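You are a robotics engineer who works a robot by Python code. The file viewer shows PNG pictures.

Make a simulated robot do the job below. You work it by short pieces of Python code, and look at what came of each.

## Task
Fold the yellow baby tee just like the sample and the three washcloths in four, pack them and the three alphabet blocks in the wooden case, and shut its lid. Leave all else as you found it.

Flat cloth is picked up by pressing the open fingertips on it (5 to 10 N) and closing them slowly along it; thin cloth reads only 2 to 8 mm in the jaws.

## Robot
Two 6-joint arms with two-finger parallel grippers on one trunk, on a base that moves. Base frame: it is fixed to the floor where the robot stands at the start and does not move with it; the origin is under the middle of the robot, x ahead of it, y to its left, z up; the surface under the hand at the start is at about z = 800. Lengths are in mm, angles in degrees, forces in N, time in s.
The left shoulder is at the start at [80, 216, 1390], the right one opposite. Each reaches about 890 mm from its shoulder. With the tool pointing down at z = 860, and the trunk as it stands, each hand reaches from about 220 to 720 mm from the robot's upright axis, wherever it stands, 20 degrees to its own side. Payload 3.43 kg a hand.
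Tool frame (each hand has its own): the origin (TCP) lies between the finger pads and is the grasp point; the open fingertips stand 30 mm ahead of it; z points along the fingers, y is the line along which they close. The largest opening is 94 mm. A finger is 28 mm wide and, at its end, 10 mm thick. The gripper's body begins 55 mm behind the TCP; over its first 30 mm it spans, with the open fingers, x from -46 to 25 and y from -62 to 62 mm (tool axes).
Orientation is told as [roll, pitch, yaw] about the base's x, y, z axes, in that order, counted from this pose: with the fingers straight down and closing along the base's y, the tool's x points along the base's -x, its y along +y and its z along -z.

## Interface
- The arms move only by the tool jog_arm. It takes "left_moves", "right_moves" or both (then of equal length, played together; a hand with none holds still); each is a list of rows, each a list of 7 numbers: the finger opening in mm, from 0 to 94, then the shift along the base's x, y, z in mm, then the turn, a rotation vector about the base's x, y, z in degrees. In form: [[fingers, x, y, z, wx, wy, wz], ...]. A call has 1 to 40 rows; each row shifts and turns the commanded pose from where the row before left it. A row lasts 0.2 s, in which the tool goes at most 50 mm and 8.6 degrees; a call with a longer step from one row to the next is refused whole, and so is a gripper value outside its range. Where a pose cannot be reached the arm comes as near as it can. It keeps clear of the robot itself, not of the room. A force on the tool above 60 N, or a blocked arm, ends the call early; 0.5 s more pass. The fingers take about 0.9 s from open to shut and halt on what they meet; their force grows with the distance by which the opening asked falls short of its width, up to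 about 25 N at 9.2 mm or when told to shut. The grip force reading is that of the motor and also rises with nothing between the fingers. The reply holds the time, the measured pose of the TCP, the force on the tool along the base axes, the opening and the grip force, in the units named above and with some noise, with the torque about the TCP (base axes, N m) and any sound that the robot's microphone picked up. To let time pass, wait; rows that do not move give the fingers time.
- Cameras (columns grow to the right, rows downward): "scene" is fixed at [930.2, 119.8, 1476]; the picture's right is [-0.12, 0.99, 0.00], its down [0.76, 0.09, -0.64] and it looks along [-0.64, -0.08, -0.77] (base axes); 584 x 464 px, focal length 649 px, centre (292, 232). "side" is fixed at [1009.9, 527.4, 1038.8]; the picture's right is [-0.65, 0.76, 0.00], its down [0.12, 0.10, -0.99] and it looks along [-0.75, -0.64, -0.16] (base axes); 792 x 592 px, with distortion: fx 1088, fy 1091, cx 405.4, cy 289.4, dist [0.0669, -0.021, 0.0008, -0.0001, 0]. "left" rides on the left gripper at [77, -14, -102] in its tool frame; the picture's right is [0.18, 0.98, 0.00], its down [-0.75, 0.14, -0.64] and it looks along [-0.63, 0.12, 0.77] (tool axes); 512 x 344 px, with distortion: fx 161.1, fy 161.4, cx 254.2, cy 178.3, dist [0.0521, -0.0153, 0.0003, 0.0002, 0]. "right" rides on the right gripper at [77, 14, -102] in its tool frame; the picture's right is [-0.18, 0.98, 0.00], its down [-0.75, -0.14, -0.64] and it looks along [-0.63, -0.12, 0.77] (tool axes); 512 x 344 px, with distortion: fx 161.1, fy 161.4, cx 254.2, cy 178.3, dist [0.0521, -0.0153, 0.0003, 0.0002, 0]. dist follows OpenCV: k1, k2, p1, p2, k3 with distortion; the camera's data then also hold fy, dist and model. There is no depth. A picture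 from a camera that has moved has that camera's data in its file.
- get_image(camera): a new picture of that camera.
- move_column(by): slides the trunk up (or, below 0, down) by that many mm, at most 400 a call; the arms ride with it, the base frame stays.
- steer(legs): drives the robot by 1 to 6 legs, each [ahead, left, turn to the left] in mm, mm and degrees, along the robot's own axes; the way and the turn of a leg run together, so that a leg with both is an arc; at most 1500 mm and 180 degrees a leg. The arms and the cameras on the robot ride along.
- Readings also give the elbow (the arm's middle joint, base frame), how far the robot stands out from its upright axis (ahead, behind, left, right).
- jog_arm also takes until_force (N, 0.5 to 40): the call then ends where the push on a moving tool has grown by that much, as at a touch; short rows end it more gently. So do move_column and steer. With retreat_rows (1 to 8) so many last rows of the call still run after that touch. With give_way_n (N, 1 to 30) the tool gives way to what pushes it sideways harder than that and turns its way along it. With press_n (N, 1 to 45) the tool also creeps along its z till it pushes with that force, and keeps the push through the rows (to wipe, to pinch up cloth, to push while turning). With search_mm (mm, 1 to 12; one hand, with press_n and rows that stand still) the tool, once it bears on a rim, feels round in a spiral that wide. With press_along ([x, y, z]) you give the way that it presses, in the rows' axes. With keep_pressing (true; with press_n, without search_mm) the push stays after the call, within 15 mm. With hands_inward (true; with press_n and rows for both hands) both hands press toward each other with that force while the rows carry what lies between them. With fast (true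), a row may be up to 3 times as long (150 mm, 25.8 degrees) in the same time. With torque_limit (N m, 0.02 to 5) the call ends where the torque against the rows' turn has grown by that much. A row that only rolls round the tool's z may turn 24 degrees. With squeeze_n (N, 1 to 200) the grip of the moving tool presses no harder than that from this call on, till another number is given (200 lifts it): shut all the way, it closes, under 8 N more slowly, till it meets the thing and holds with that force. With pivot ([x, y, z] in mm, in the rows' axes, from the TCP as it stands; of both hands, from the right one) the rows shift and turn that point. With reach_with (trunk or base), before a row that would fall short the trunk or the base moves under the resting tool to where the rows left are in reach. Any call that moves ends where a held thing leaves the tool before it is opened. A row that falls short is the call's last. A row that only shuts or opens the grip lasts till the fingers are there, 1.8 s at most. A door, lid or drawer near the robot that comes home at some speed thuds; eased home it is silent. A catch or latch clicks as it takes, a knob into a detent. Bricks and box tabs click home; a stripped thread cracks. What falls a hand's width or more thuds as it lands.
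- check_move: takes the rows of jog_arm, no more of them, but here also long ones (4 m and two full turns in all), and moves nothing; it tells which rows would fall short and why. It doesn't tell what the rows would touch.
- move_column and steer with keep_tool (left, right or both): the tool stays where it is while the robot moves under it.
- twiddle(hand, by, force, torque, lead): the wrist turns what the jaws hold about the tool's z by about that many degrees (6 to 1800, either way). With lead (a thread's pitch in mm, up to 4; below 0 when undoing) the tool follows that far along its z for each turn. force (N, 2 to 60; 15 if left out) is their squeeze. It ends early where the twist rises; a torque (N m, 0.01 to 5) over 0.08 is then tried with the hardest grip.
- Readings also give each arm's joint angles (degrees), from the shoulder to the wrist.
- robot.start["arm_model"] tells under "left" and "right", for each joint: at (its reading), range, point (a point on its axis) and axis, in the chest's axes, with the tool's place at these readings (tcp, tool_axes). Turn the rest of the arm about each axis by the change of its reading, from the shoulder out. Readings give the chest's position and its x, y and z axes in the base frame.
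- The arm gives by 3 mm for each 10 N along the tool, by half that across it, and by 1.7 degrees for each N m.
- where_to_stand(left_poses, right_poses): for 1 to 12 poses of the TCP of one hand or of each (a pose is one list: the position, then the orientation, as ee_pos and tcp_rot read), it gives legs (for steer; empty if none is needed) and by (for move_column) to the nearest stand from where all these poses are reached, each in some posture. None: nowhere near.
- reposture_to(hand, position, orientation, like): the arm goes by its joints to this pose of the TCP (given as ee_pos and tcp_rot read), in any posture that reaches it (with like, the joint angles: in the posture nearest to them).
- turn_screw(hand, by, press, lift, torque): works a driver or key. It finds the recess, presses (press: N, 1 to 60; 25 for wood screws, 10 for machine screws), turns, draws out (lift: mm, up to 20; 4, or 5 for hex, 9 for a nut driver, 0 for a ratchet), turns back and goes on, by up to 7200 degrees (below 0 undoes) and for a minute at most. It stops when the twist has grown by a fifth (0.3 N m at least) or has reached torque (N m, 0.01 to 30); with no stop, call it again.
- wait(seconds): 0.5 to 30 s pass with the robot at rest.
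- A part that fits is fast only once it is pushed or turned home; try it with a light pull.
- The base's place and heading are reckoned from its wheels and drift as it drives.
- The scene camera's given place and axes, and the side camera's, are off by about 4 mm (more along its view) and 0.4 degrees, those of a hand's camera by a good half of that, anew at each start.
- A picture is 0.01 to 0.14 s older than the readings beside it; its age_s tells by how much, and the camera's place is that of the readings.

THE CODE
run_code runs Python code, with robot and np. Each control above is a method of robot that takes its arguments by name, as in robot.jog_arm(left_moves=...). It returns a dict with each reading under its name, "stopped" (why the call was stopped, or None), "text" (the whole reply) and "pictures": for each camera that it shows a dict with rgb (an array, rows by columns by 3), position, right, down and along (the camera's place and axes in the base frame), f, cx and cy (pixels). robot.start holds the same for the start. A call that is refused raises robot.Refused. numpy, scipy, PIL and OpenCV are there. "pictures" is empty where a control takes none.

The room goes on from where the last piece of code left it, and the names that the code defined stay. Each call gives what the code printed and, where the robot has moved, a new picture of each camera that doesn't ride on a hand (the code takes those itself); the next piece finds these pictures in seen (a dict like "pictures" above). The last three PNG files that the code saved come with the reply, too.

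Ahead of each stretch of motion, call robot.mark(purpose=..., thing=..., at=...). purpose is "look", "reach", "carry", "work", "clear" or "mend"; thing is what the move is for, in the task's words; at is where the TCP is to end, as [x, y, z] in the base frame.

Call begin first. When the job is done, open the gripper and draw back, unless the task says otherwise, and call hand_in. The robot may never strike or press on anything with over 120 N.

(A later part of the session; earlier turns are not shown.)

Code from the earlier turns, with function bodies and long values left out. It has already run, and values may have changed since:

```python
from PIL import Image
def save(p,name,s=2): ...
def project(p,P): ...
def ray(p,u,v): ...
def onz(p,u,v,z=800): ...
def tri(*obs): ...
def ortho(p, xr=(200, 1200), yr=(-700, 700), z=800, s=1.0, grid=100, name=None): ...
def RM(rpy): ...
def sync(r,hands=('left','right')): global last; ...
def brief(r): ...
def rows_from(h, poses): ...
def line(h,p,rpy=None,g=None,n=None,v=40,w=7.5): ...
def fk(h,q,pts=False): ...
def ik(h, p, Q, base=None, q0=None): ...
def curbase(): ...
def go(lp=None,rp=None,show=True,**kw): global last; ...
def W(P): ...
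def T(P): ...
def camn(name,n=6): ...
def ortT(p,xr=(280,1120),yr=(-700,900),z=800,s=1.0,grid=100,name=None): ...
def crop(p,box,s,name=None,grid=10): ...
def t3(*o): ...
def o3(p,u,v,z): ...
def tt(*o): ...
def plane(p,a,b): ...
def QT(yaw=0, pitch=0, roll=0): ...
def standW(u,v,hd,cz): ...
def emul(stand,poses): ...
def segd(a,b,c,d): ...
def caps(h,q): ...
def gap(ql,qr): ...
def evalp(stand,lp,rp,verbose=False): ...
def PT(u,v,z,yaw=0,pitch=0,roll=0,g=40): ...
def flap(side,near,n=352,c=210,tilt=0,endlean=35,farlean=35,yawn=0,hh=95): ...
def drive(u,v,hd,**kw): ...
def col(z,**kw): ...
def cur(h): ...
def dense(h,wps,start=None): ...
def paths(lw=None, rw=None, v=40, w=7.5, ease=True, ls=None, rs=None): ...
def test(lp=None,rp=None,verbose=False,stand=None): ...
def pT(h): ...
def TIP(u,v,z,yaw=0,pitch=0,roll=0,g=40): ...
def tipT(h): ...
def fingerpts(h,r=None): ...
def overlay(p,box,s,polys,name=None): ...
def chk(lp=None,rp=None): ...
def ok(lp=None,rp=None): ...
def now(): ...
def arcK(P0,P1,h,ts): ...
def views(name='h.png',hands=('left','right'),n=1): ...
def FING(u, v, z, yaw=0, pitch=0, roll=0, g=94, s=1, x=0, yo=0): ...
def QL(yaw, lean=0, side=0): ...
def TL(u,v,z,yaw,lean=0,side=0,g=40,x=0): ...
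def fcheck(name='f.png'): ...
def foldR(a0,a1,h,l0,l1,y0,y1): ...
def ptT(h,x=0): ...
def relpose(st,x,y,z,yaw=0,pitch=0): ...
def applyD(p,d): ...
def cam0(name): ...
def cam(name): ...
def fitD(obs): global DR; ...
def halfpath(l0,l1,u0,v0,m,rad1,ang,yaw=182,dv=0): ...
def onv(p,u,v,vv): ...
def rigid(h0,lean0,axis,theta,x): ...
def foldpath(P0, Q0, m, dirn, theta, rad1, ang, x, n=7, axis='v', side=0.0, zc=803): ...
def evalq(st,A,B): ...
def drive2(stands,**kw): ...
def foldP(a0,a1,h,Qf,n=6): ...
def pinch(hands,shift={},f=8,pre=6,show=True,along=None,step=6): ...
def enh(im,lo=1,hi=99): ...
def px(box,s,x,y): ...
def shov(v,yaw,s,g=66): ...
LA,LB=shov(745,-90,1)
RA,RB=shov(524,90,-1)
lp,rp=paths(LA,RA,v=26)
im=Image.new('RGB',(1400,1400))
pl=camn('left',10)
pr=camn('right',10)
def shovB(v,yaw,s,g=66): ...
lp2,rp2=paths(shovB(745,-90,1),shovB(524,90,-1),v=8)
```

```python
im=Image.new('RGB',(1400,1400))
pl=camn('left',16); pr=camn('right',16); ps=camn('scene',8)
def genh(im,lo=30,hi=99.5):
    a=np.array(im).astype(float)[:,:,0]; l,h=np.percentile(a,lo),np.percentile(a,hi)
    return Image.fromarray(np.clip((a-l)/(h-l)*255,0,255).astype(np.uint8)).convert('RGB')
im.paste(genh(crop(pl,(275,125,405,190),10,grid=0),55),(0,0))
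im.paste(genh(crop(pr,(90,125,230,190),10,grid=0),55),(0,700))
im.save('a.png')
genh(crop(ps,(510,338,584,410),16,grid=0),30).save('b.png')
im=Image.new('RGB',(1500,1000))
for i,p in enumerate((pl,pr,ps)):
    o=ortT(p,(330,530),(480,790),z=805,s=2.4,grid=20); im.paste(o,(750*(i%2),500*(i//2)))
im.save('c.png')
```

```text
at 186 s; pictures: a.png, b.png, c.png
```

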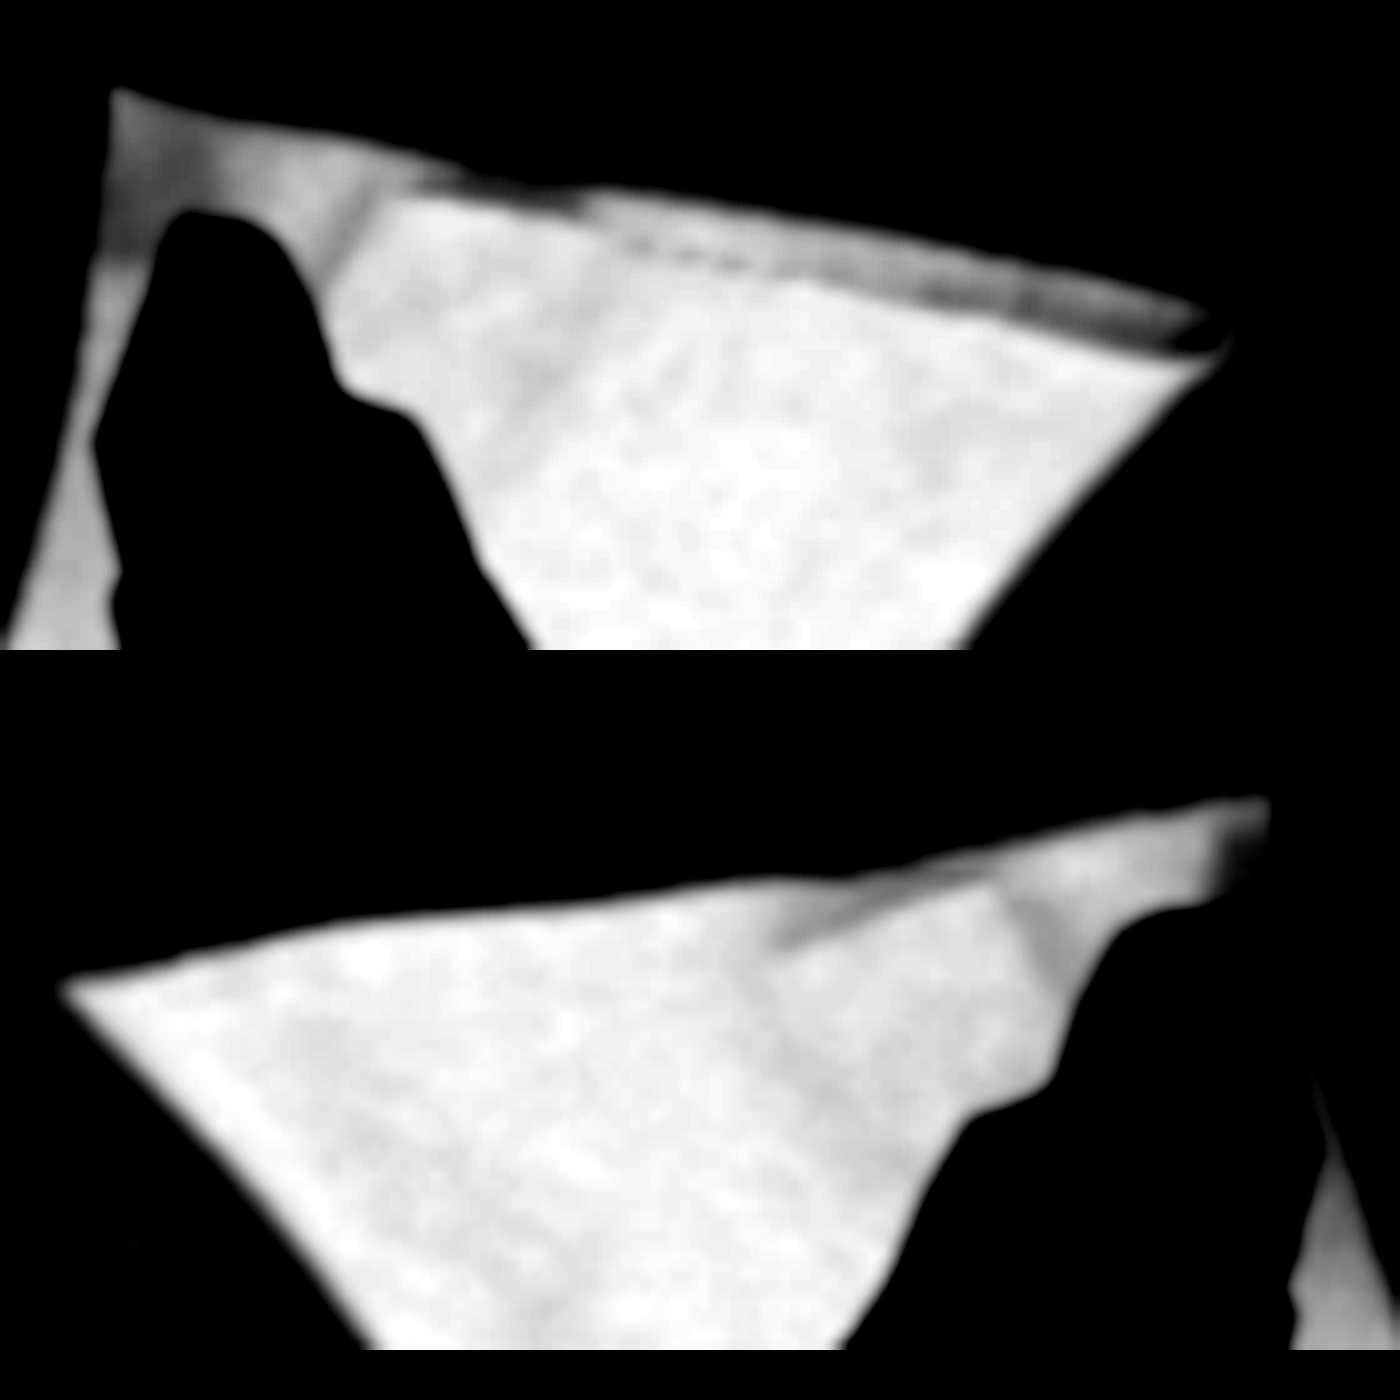

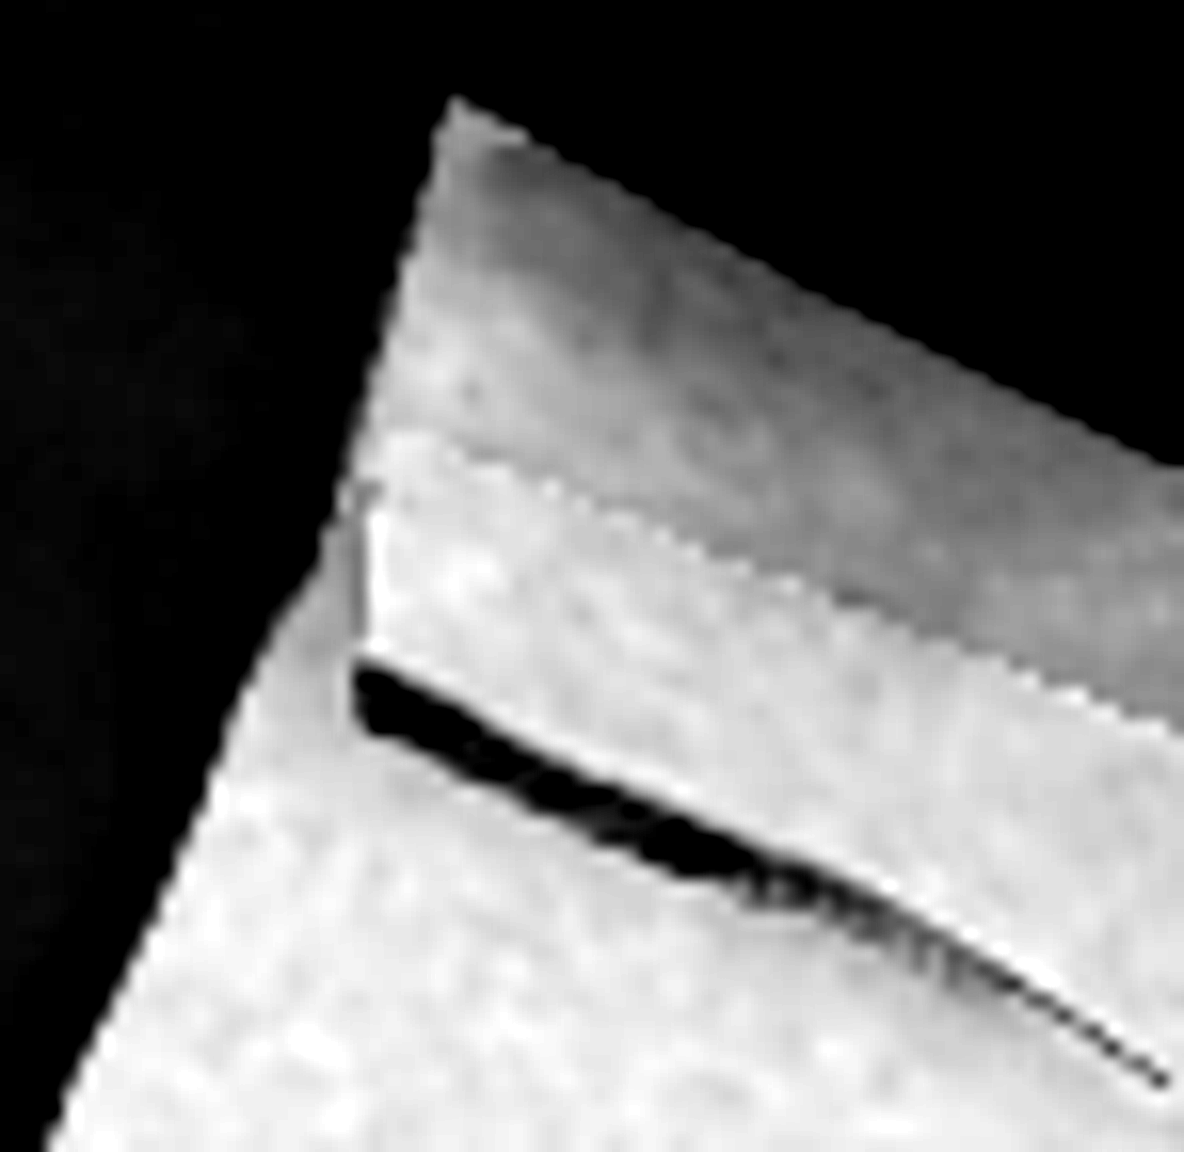

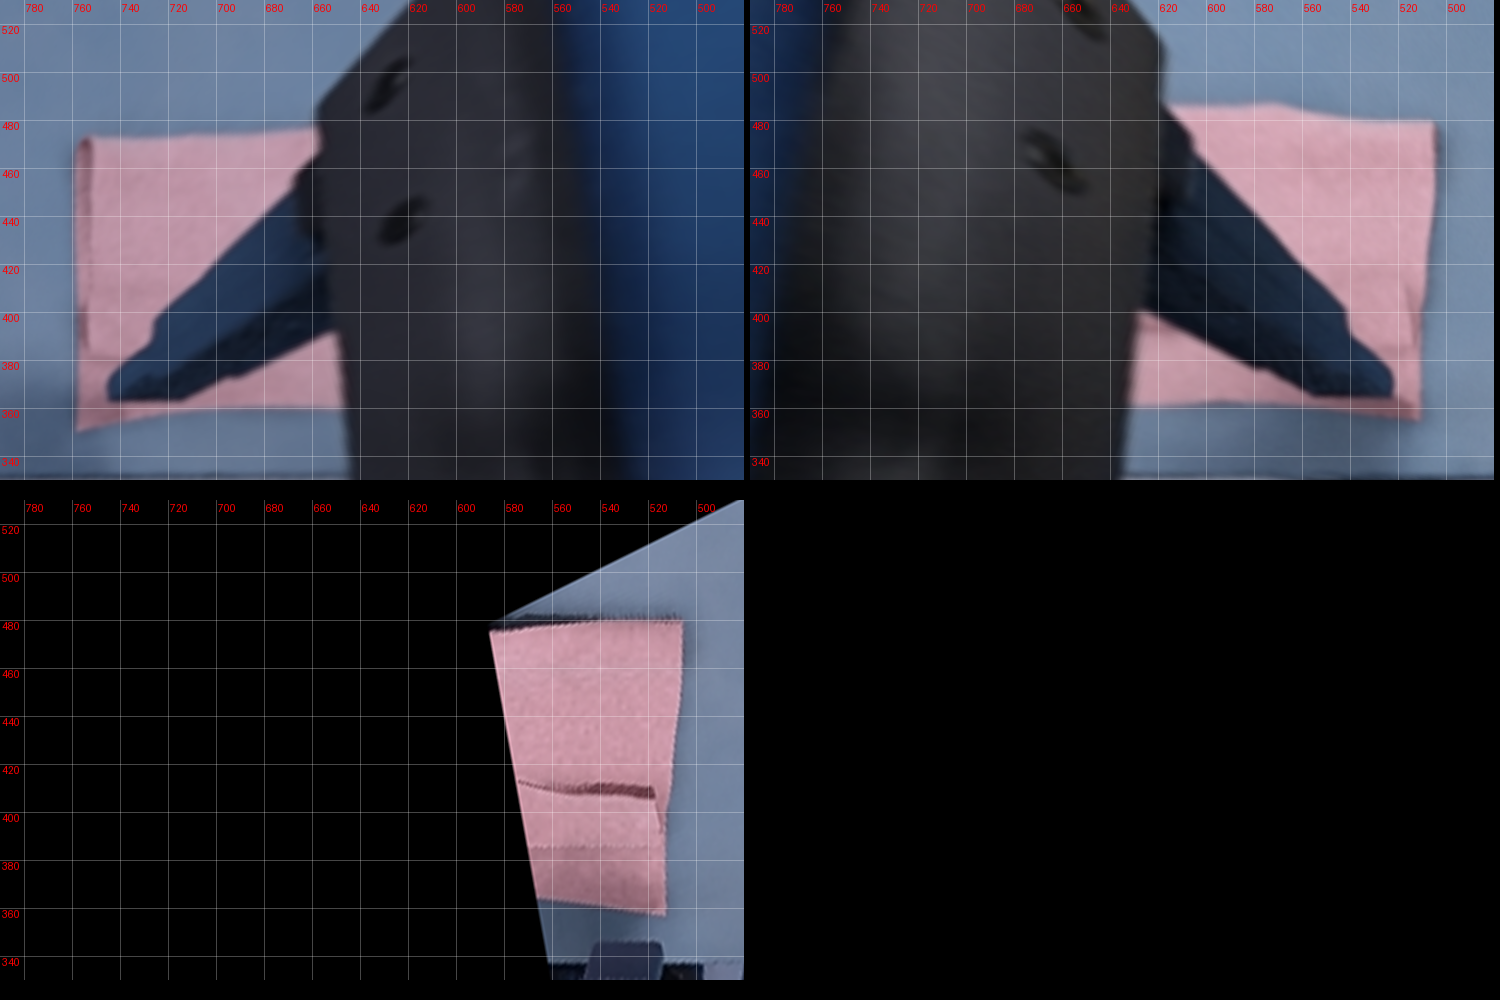

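```python
print('R corner',tt((ps,*px((510,338),16,365,660)),(pr,*px((90,125),10,775,950-700))))
print('R hinge',np.round(T(onz(ps,*px((510,338),16,400,428),808))))
print('L hinge',np.round(T(onz(pl,*px((275,125),10,385,195),808))),'L edge',np.round(T(onz(pl,*px((275,125),10,605,235),810))),np.round(T(onz(pl,*px((275,125),10,545,380),810))))
def OPN(uf,v,yaw,s,g,pitch,z=801.8): return FING(uf,v,z,yaw,pitch,0,g,s,yo=10)
LA=[OPN(420,744,-90,1,30,5,842),OPN(448,744,-90,1,14,5,828),OPN(448,744,-90,1,14,5)]
RA=[OPN(420,529,90,-1,30,5,842),OPN(450,529,90,-1,14,5,828),OPN(450,529,90,-1,14,5)]
lp,rp=paths(LA,RA,v=20)
LB=[OPN(448+(g-14)/2,744,-90,1,g,p) for g,p in[(25,5),(37,15),(70,10)]]
RB=[OPN(450+(g-14)/2,529,90,-1,g,p) for g,p in[(25,5),(37,15),(70,10)]]
l2,r2=paths(LB,RB,ls=LA[-1],rs=RA[-1],w=3)
print(len(lp),ok(lp+l2,rp+r2))
```

```text
R corner (array([409., 516., 809.]), [1.0, 1.0])
R hinge [388. 515. 808.]
L hinge [381. 754. 808.] L edge [404. 755. 810.] [406. 737. 810.]
rows 15 ik err 0.0 gap 119 []
8 True
at 186 s; pictures: scene, side
```

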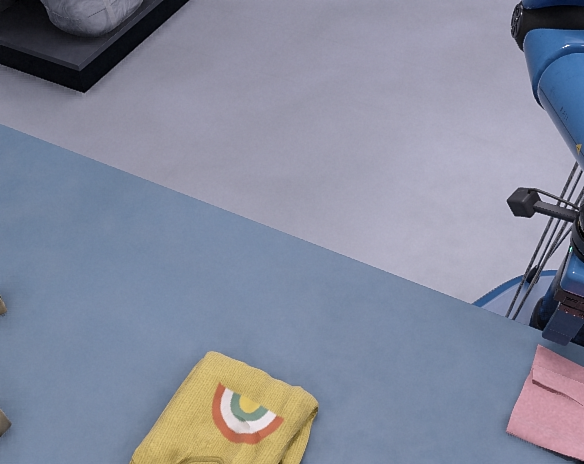

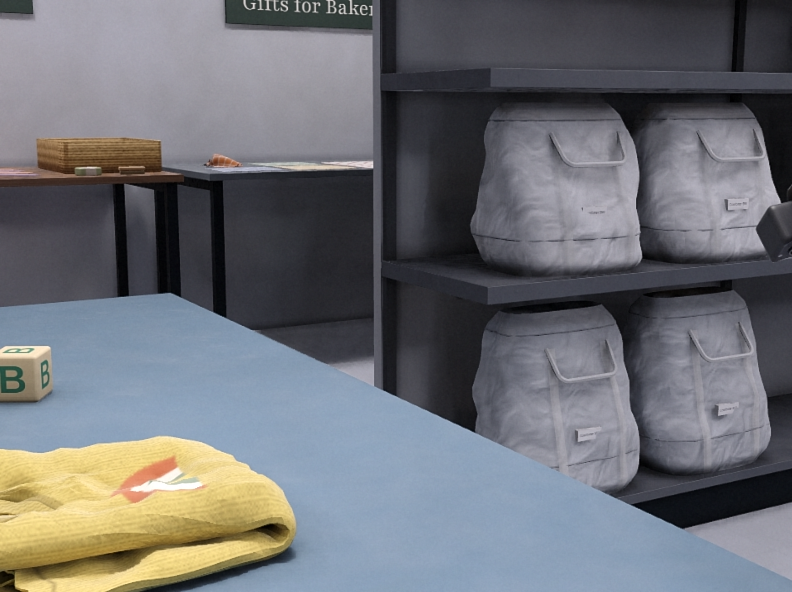

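```python
LA=[OPN(415,744,-90,1,14,5,842),OPN(447,744,-90,1,14,5,826),OPN(447,744,-90,1,14,5)]
RA=[OPN(415,529,90,-1,14,5,842),OPN(450,529,90,-1,14,5,826),OPN(450,529,90,-1,14,5)]
lp,rp=paths(LA,RA,v=18)
lp=[(p,Q,14 if i>0 else 40) for i,(p,Q,g) in enumerate(lp)]; rp=[(p,Q,14 if i>0 else 40) for i,(p,Q,g) in enumerate(rp)]
lp+= [OPN(447+(g-14)/2,744,-90,1,g,5) for g in(14,18,22,26)]
rp+= [OPN(450+(g-14)/2,529,90,-1,g,5) for g in(14,18,22,26)]
if ok(lp,rp):
    robot.mark(purpose='mend',thing='pink washcloth',at=rp[-1][0].tolist())
    go(lp,rp)
    im=Image.new('RGB',(1400,1400))
    pl=camn('left',10); pr=camn('right',10)
    im.paste(genh(crop(pl,(195,110,335,180),10,grid=0),40),(0,0))
    im.paste(genh(crop(pr,(175,110,315,180),10,grid=0),40),(0,700))
    im.save('a.png')
```

```text
rows 13 ik err 0.0 gap 119 []
t 189.0 stopped None base [242.9, 592.4, -18.2] chest [241.5, 594.7, 1384.6]
  left [654.8, 557.8, 834.3] [-4.9, -0.2, -109.5] F [-1.9, 0.7, 8.6] w 25.8 gf 0.0 q [-19.2, 0.7, 0.0, 98.7, 1.8, -104.1, -71.4]
  right [585.1, 354.4, 833.7] [4.9, 0.1, 70.3] F [-1.9, 0.6, 11.7] w 25.5 gf 0.1 q [-16.0, -0.6, 0.0, 100.0, 1.4, -104.2, -72.6]
at 189 s; pictures: scene, side, a.png
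```

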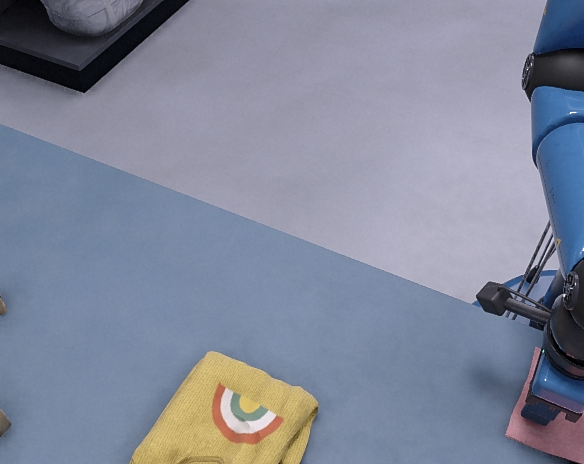

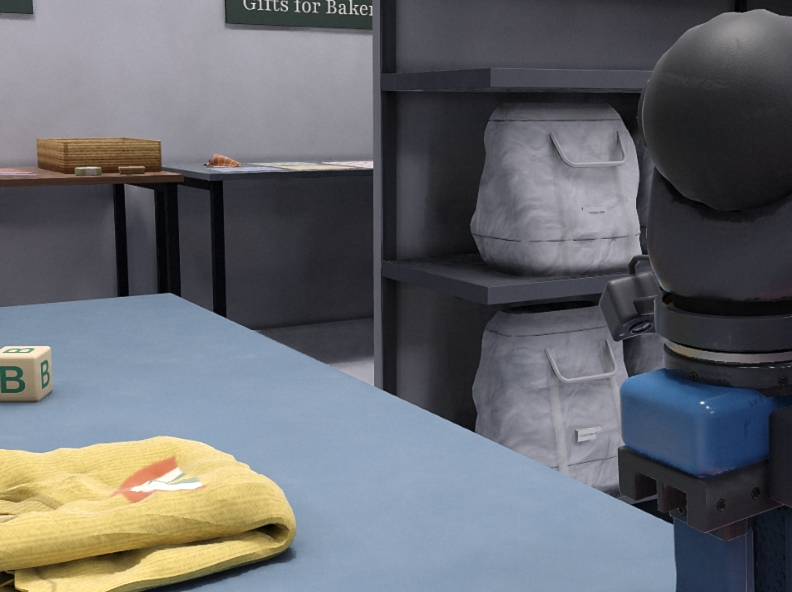

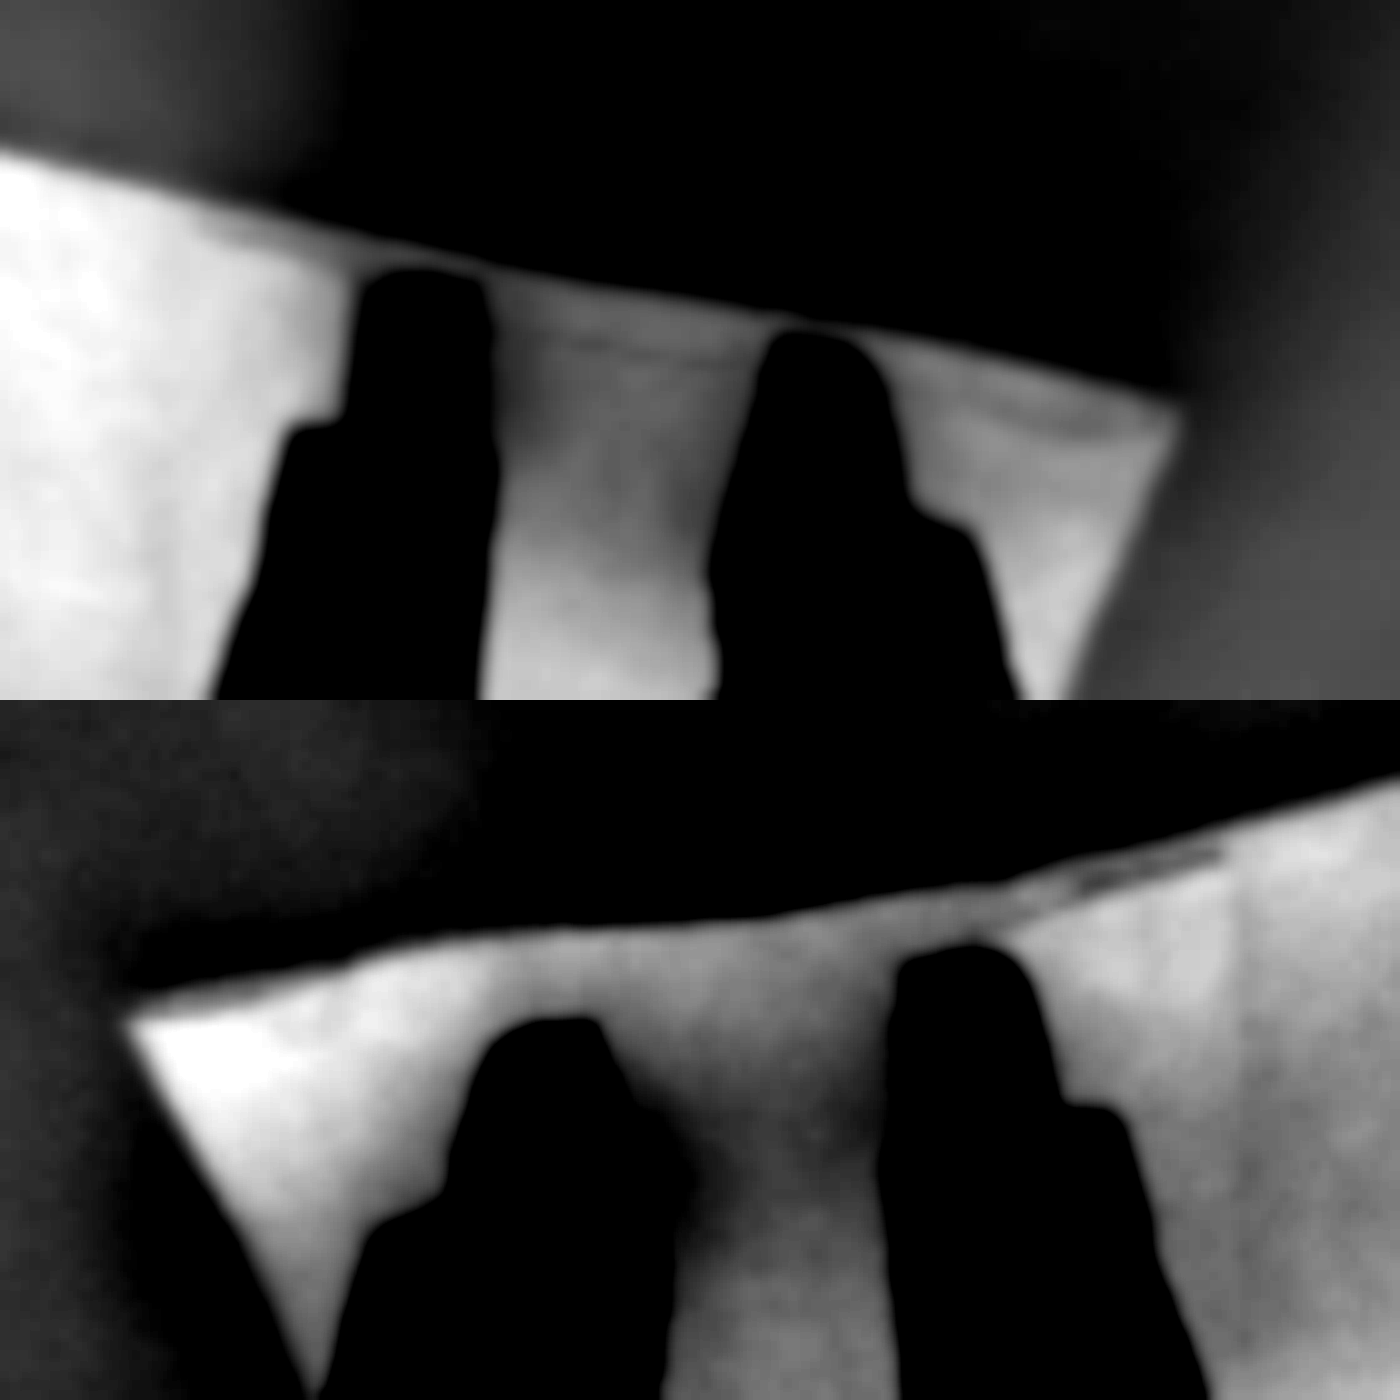

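```python
seq=[(29,5,26),(32,7,27),(35,9.5,30),(38,12,33),(42,14,36),(47,14.5,39),(53,14,43),(60,12.5,48),(68,11,55),(74,10,62),(74,9,70),(74,8.5,74)]
def opn(u0,v,yaw,s):
    out=[]
    for gc,p,ga in seq:
        P,Q,_=OPN(u0+(ga-14)/2,v,yaw,s,ga,p,802.0); out.append((P,Q,gc))
    return out
lp=opn(447,744,-90,1); rp=opn(450,529,90,-1)
if ok(lp,rp):
    robot.mark(purpose='mend',thing='pink washcloth',at=rp[-1][0].tolist())
    go(lp,rp)
    im=Image.new('RGB',(1400,1400))
    pl=camn('left',10); pr=camn('right',10)
    im.paste(genh(crop(pl,(195,110,335,180),10,grid=0),40),(0,0))
    im.paste(genh(crop(pr,(175,110,315,180),10,grid=0),40),(0,700))
    im.save('a.png'); views('h.png',n=4)
```

```text
rows 12 ik err 0.0 gap 119 []
t 193.2 stopped None base [243.0, 592.4, -18.2] chest [241.9, 594.7, 1384.6]
  left [657.1, 556.5, 838.8] [-8.1, 0.1, -109.7] F [-0.1, 1.8, 8.4] w 73.8 gf 0.1 q [-18.8, 2.9, 0.0, 96.8, 2.5, -107.5, -71.8]
  right [587.8, 353.5, 838.6] [8.7, 0.2, 70.3] F [-1.3, -0.2, 10.3] w 73.2 gf 0.0 q [-15.3, 1.9, 0.0, 97.8, 2.4, -108.1, -73.0]
at 193 s; pictures: scene, side, a.png, h.png
```

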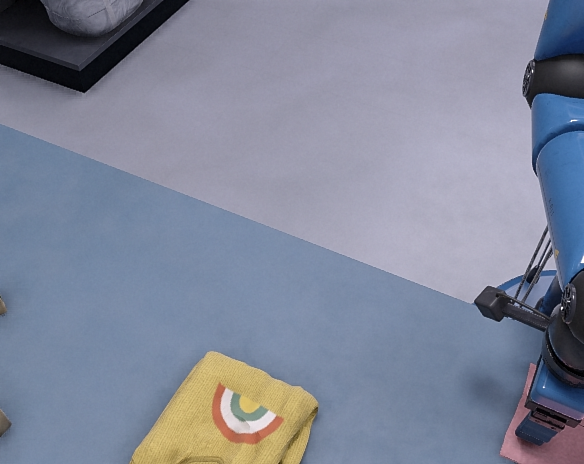

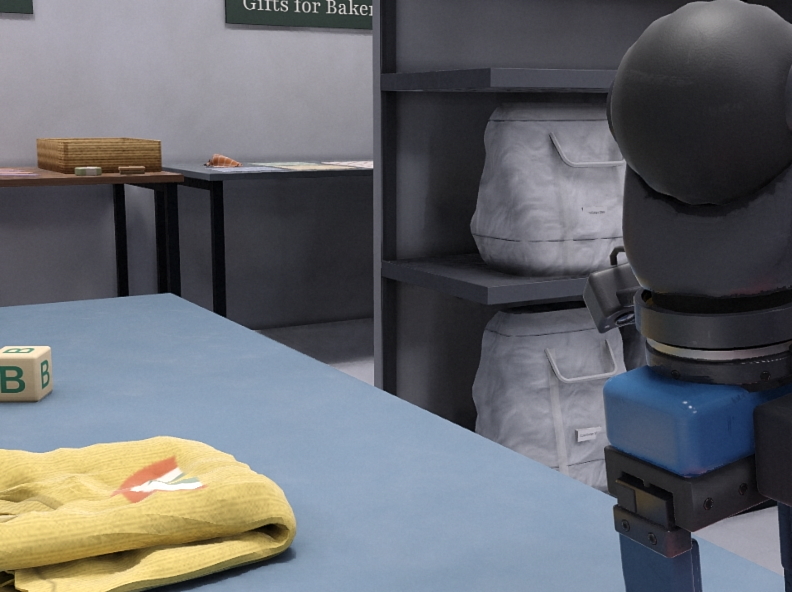

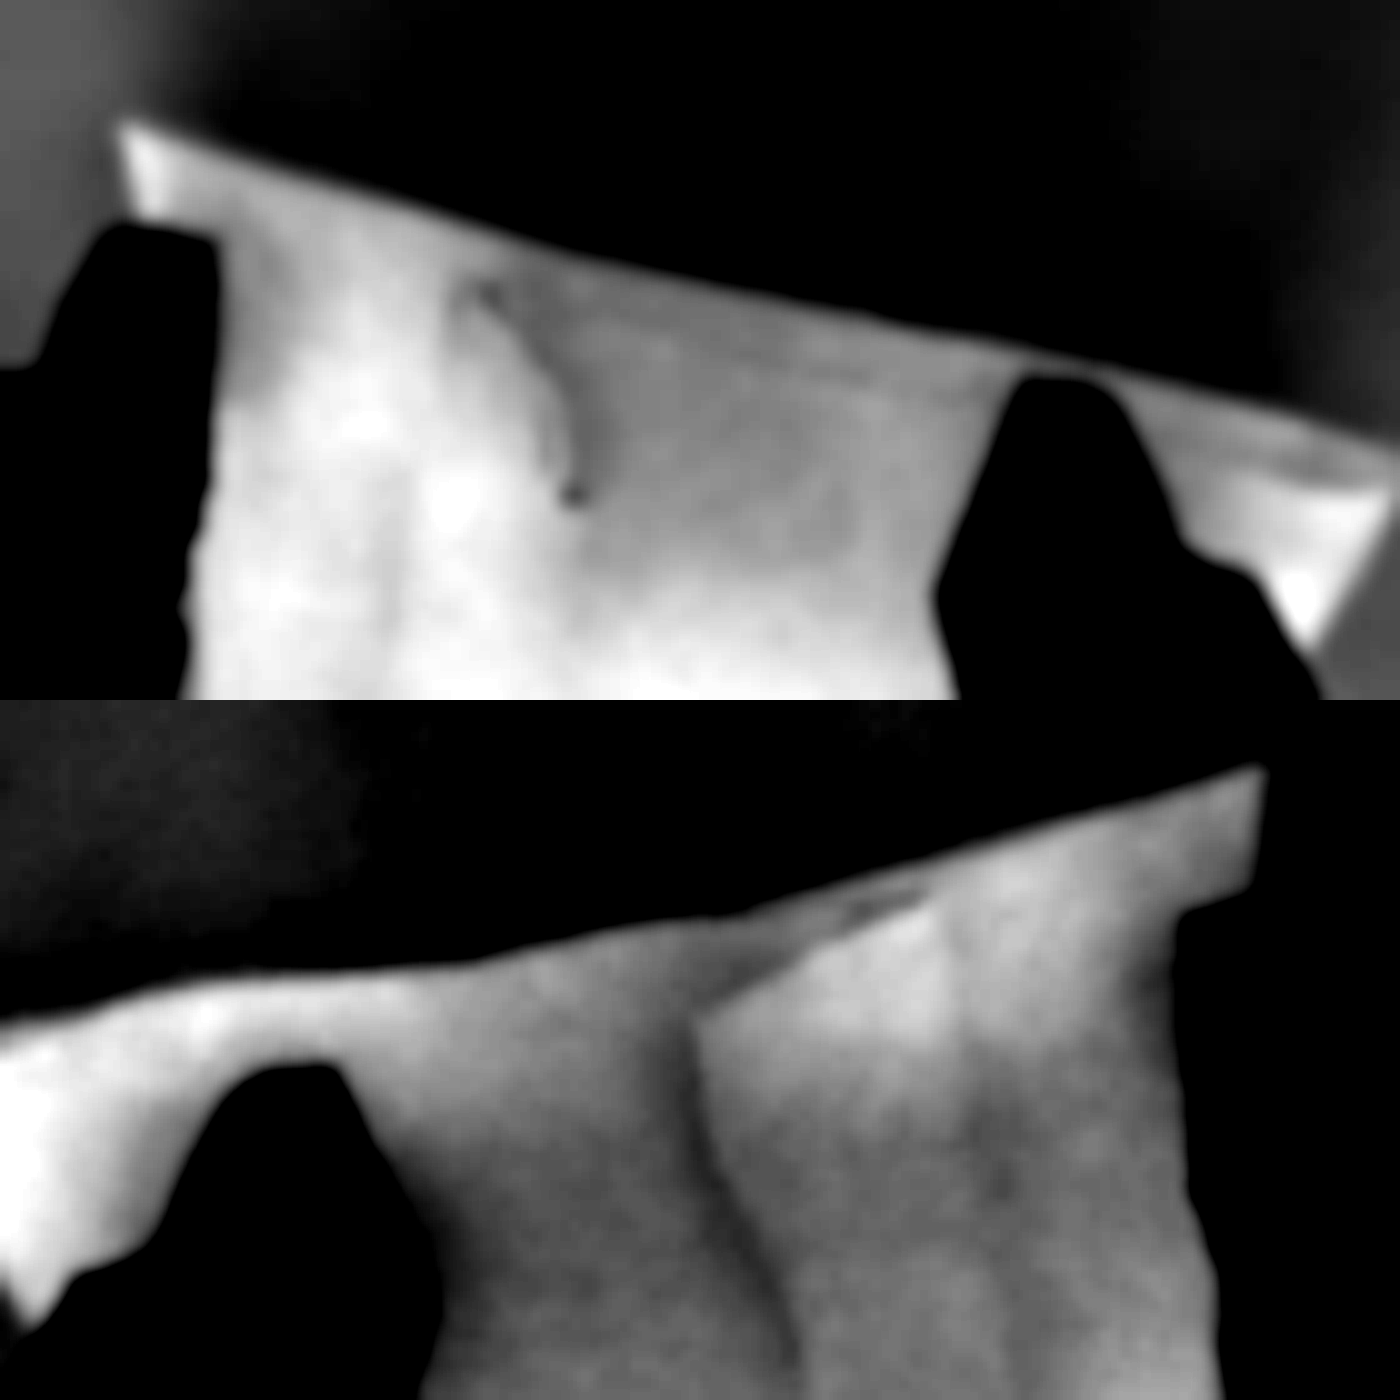

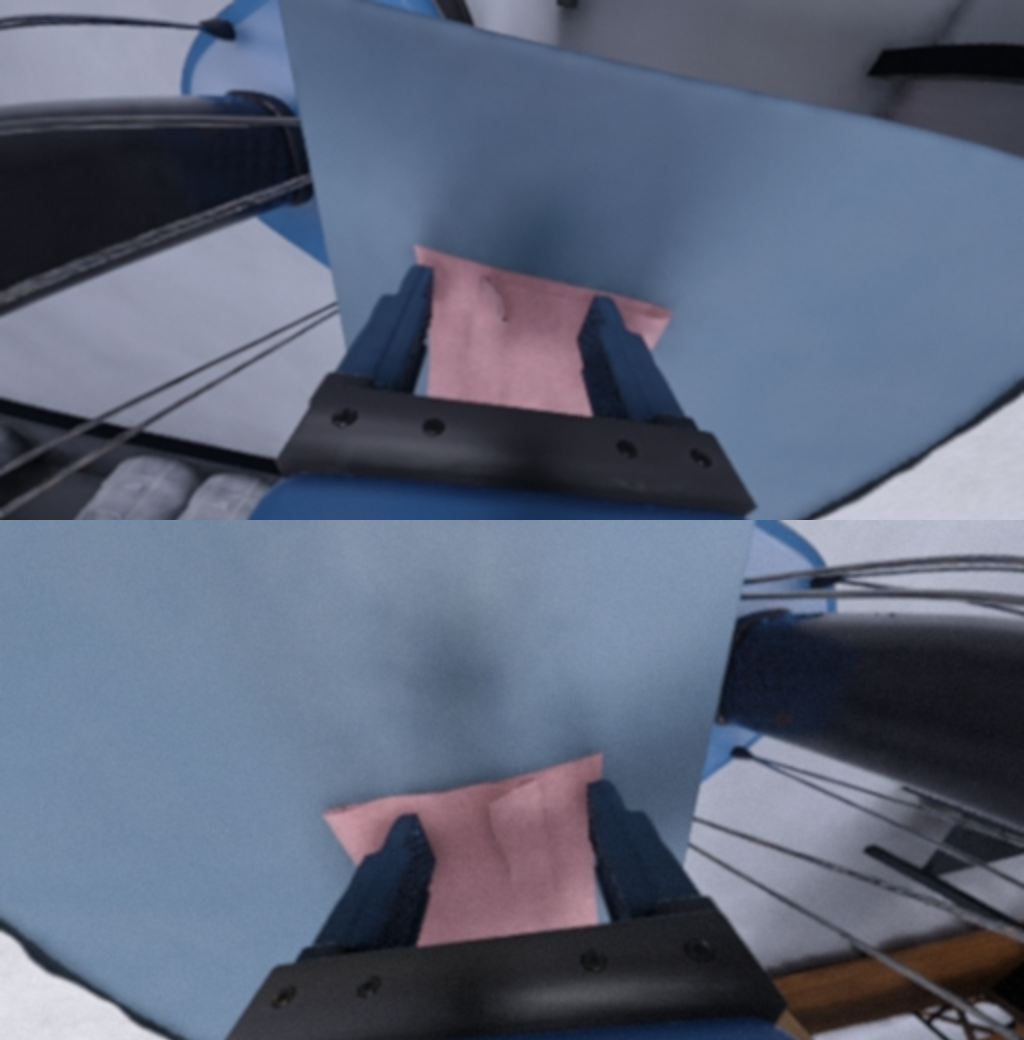

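```python
print('table edge',[np.round(T(onz(pl,x/2,y/2,800.5))) for x,y in[(300,100),(340,330)]],[np.round(T(onz(pr,x/2,(y-520)/2,800.5))) for x,y in[(745,560),(695,830)]])
LB=[OPN(346,744,-90,1,74,6,802.0)]; RB=[OPN(346,529,90,-1,74,6,802.0)]
lp,rp=paths(LB,RB,v=26)
print(ok(lp,rp), np.round(ik('left',*LB[-1][:2])[0]),np.round(ik('right',*RB[-1][:2])[0]))
```

```text
table edge [array([339., 801., 800.]), array([337., 696., 800.])] [array([333., 459., 800.]), array([330., 567., 800.])]
rows 7 ik err 0.0 gap 119 []
True [ -29.  -17.    0.  116.    3. -104.  -62.] [ -25.  -19.    0.  118.    3. -104.  -64.]
at 193 s; pictures: scene, side
```

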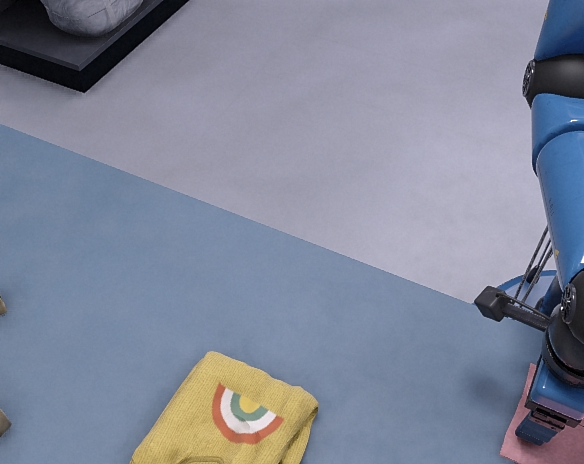

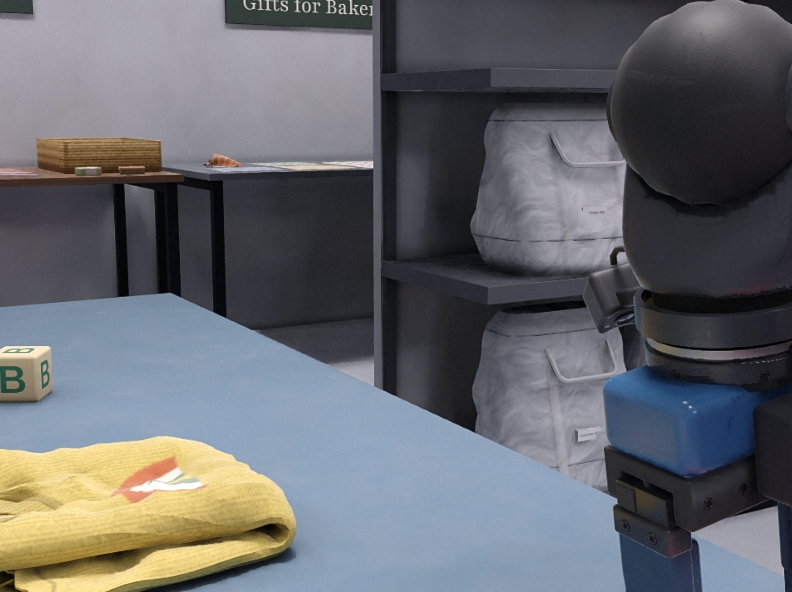

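```python
LB=[OPN(351,744,-90,1,74,7,802.0)]; RB=[OPN(351,529,90,-1,74,7,802.0)]
lp,rp=paths(LB,RB,v=24)
if ok(lp,rp):
    robot.mark(purpose='mend',thing='pink washcloth',at=rp[-1][0].tolist())
    go(lp,rp)
    im=Image.new('RGB',(1400,1400))
    pl=camn('left',10); pr=camn('right',10)
    im.paste(enh(crop(pl,(215,110,355,210),7,grid=0)),(0,0))
    im.paste(enh(crop(pr,(155,110,295,210),7,grid=0)),(0,700))
    im.crop((0,0,980,1400)).save('a.png')
```

```text
rows 7 ik err 0.0 gap 119 []
t 195.0 stopped None base [243.0, 592.4, -18.2] chest [243.3, 594.0, 1384.7]
  left [539.7, 598.2, 837.6] [-6.6, -0.2, -109.7] F [3.2, -1.1, 9.4] w 74.4 gf 0.6 q [-27.7, -16.5, 0.0, 115.7, 3.2, -105.1, -62.8]
  right [467.5, 396.5, 837.3] [6.8, 0.0, 70.3] F [1.0, -0.6, 9.8] w 73.8 gf 0.6 q [-24.3, -18.3, 0.0, 117.1, 3.0, -104.9, -63.9]
at 198 s; pictures: scene, side, a.png
```

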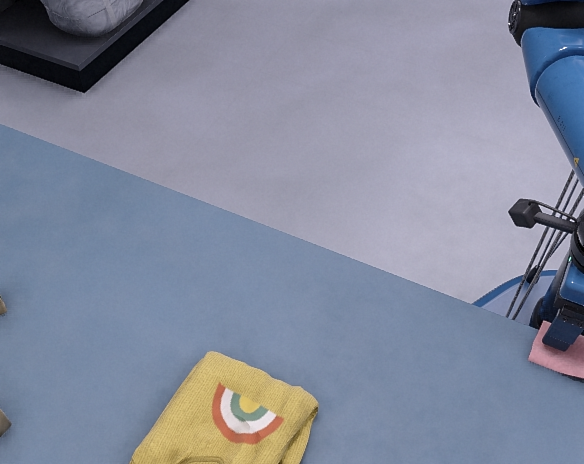

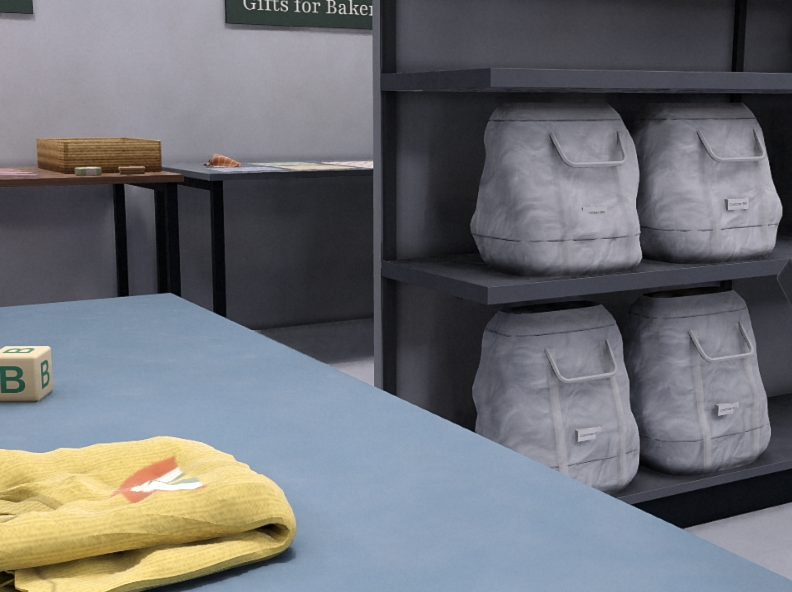

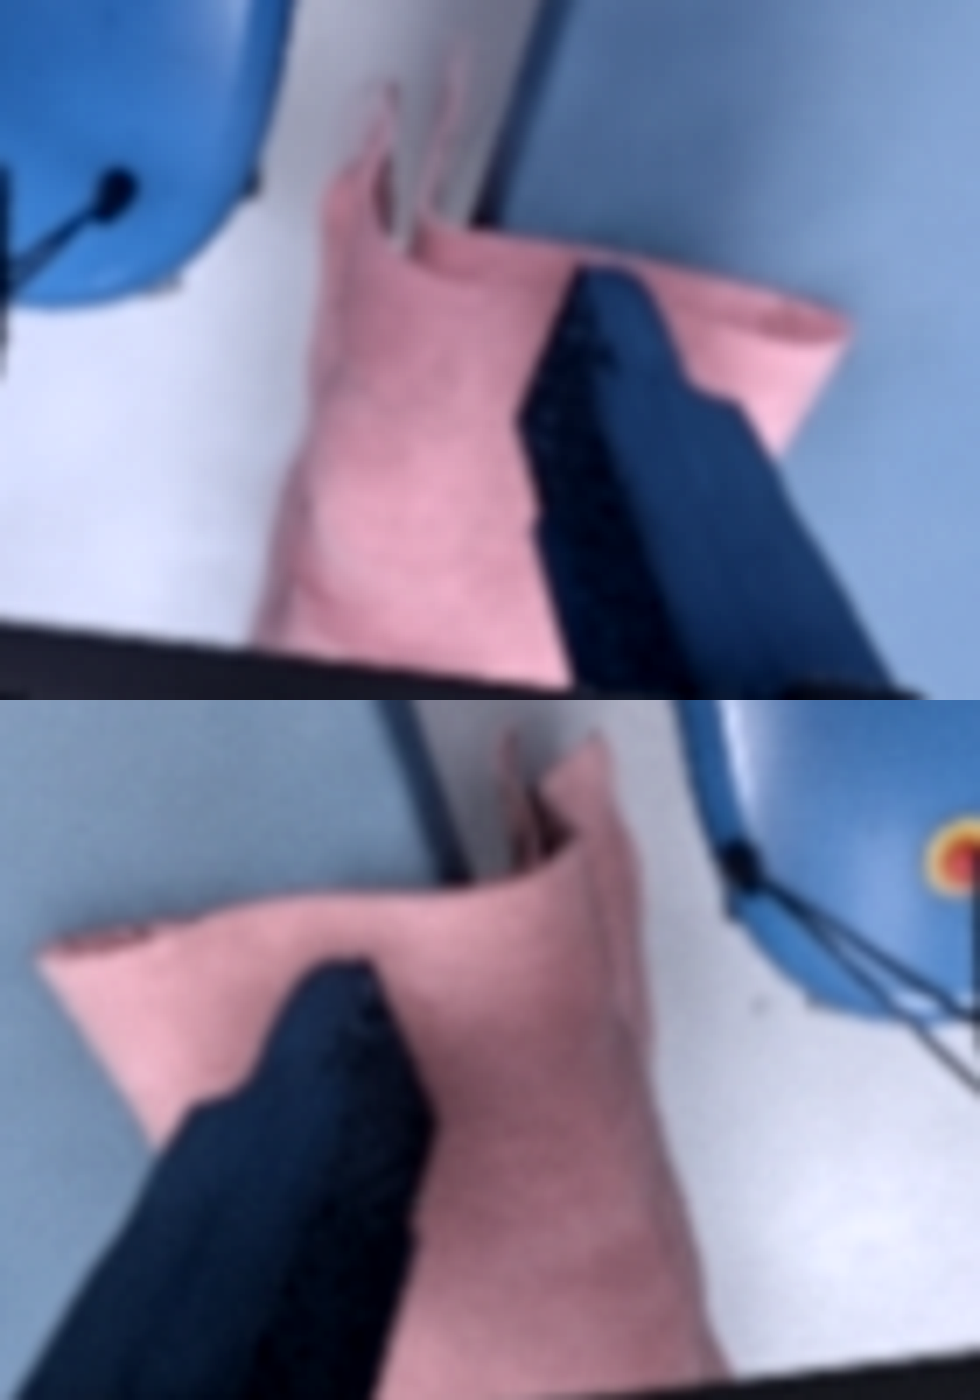

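```python
pl=camn('left',24); pr=camn('right',24)
from scipy.ndimage import gaussian_filter
def sharp(p,box,s,a=1.2,sig=1.0):
    A=p['rgb'].astype(float); B=A+a*(A-gaussian_filter(A,(sig,sig,0)))
    q=dict(p); q['rgb']=np.clip(B,0,255).astype(np.uint8); return enh(crop(q,box,s,grid=0))
im=Image.new('RGB',(1500,1400))
im.paste(sharp(pl,(245,110,295,203),15),(0,0)); im.paste(sharp(pr,(215,108,265,201),15),(750,0)); im.save('a.png')
```

```text
at 198 s; pictures: a.png
```

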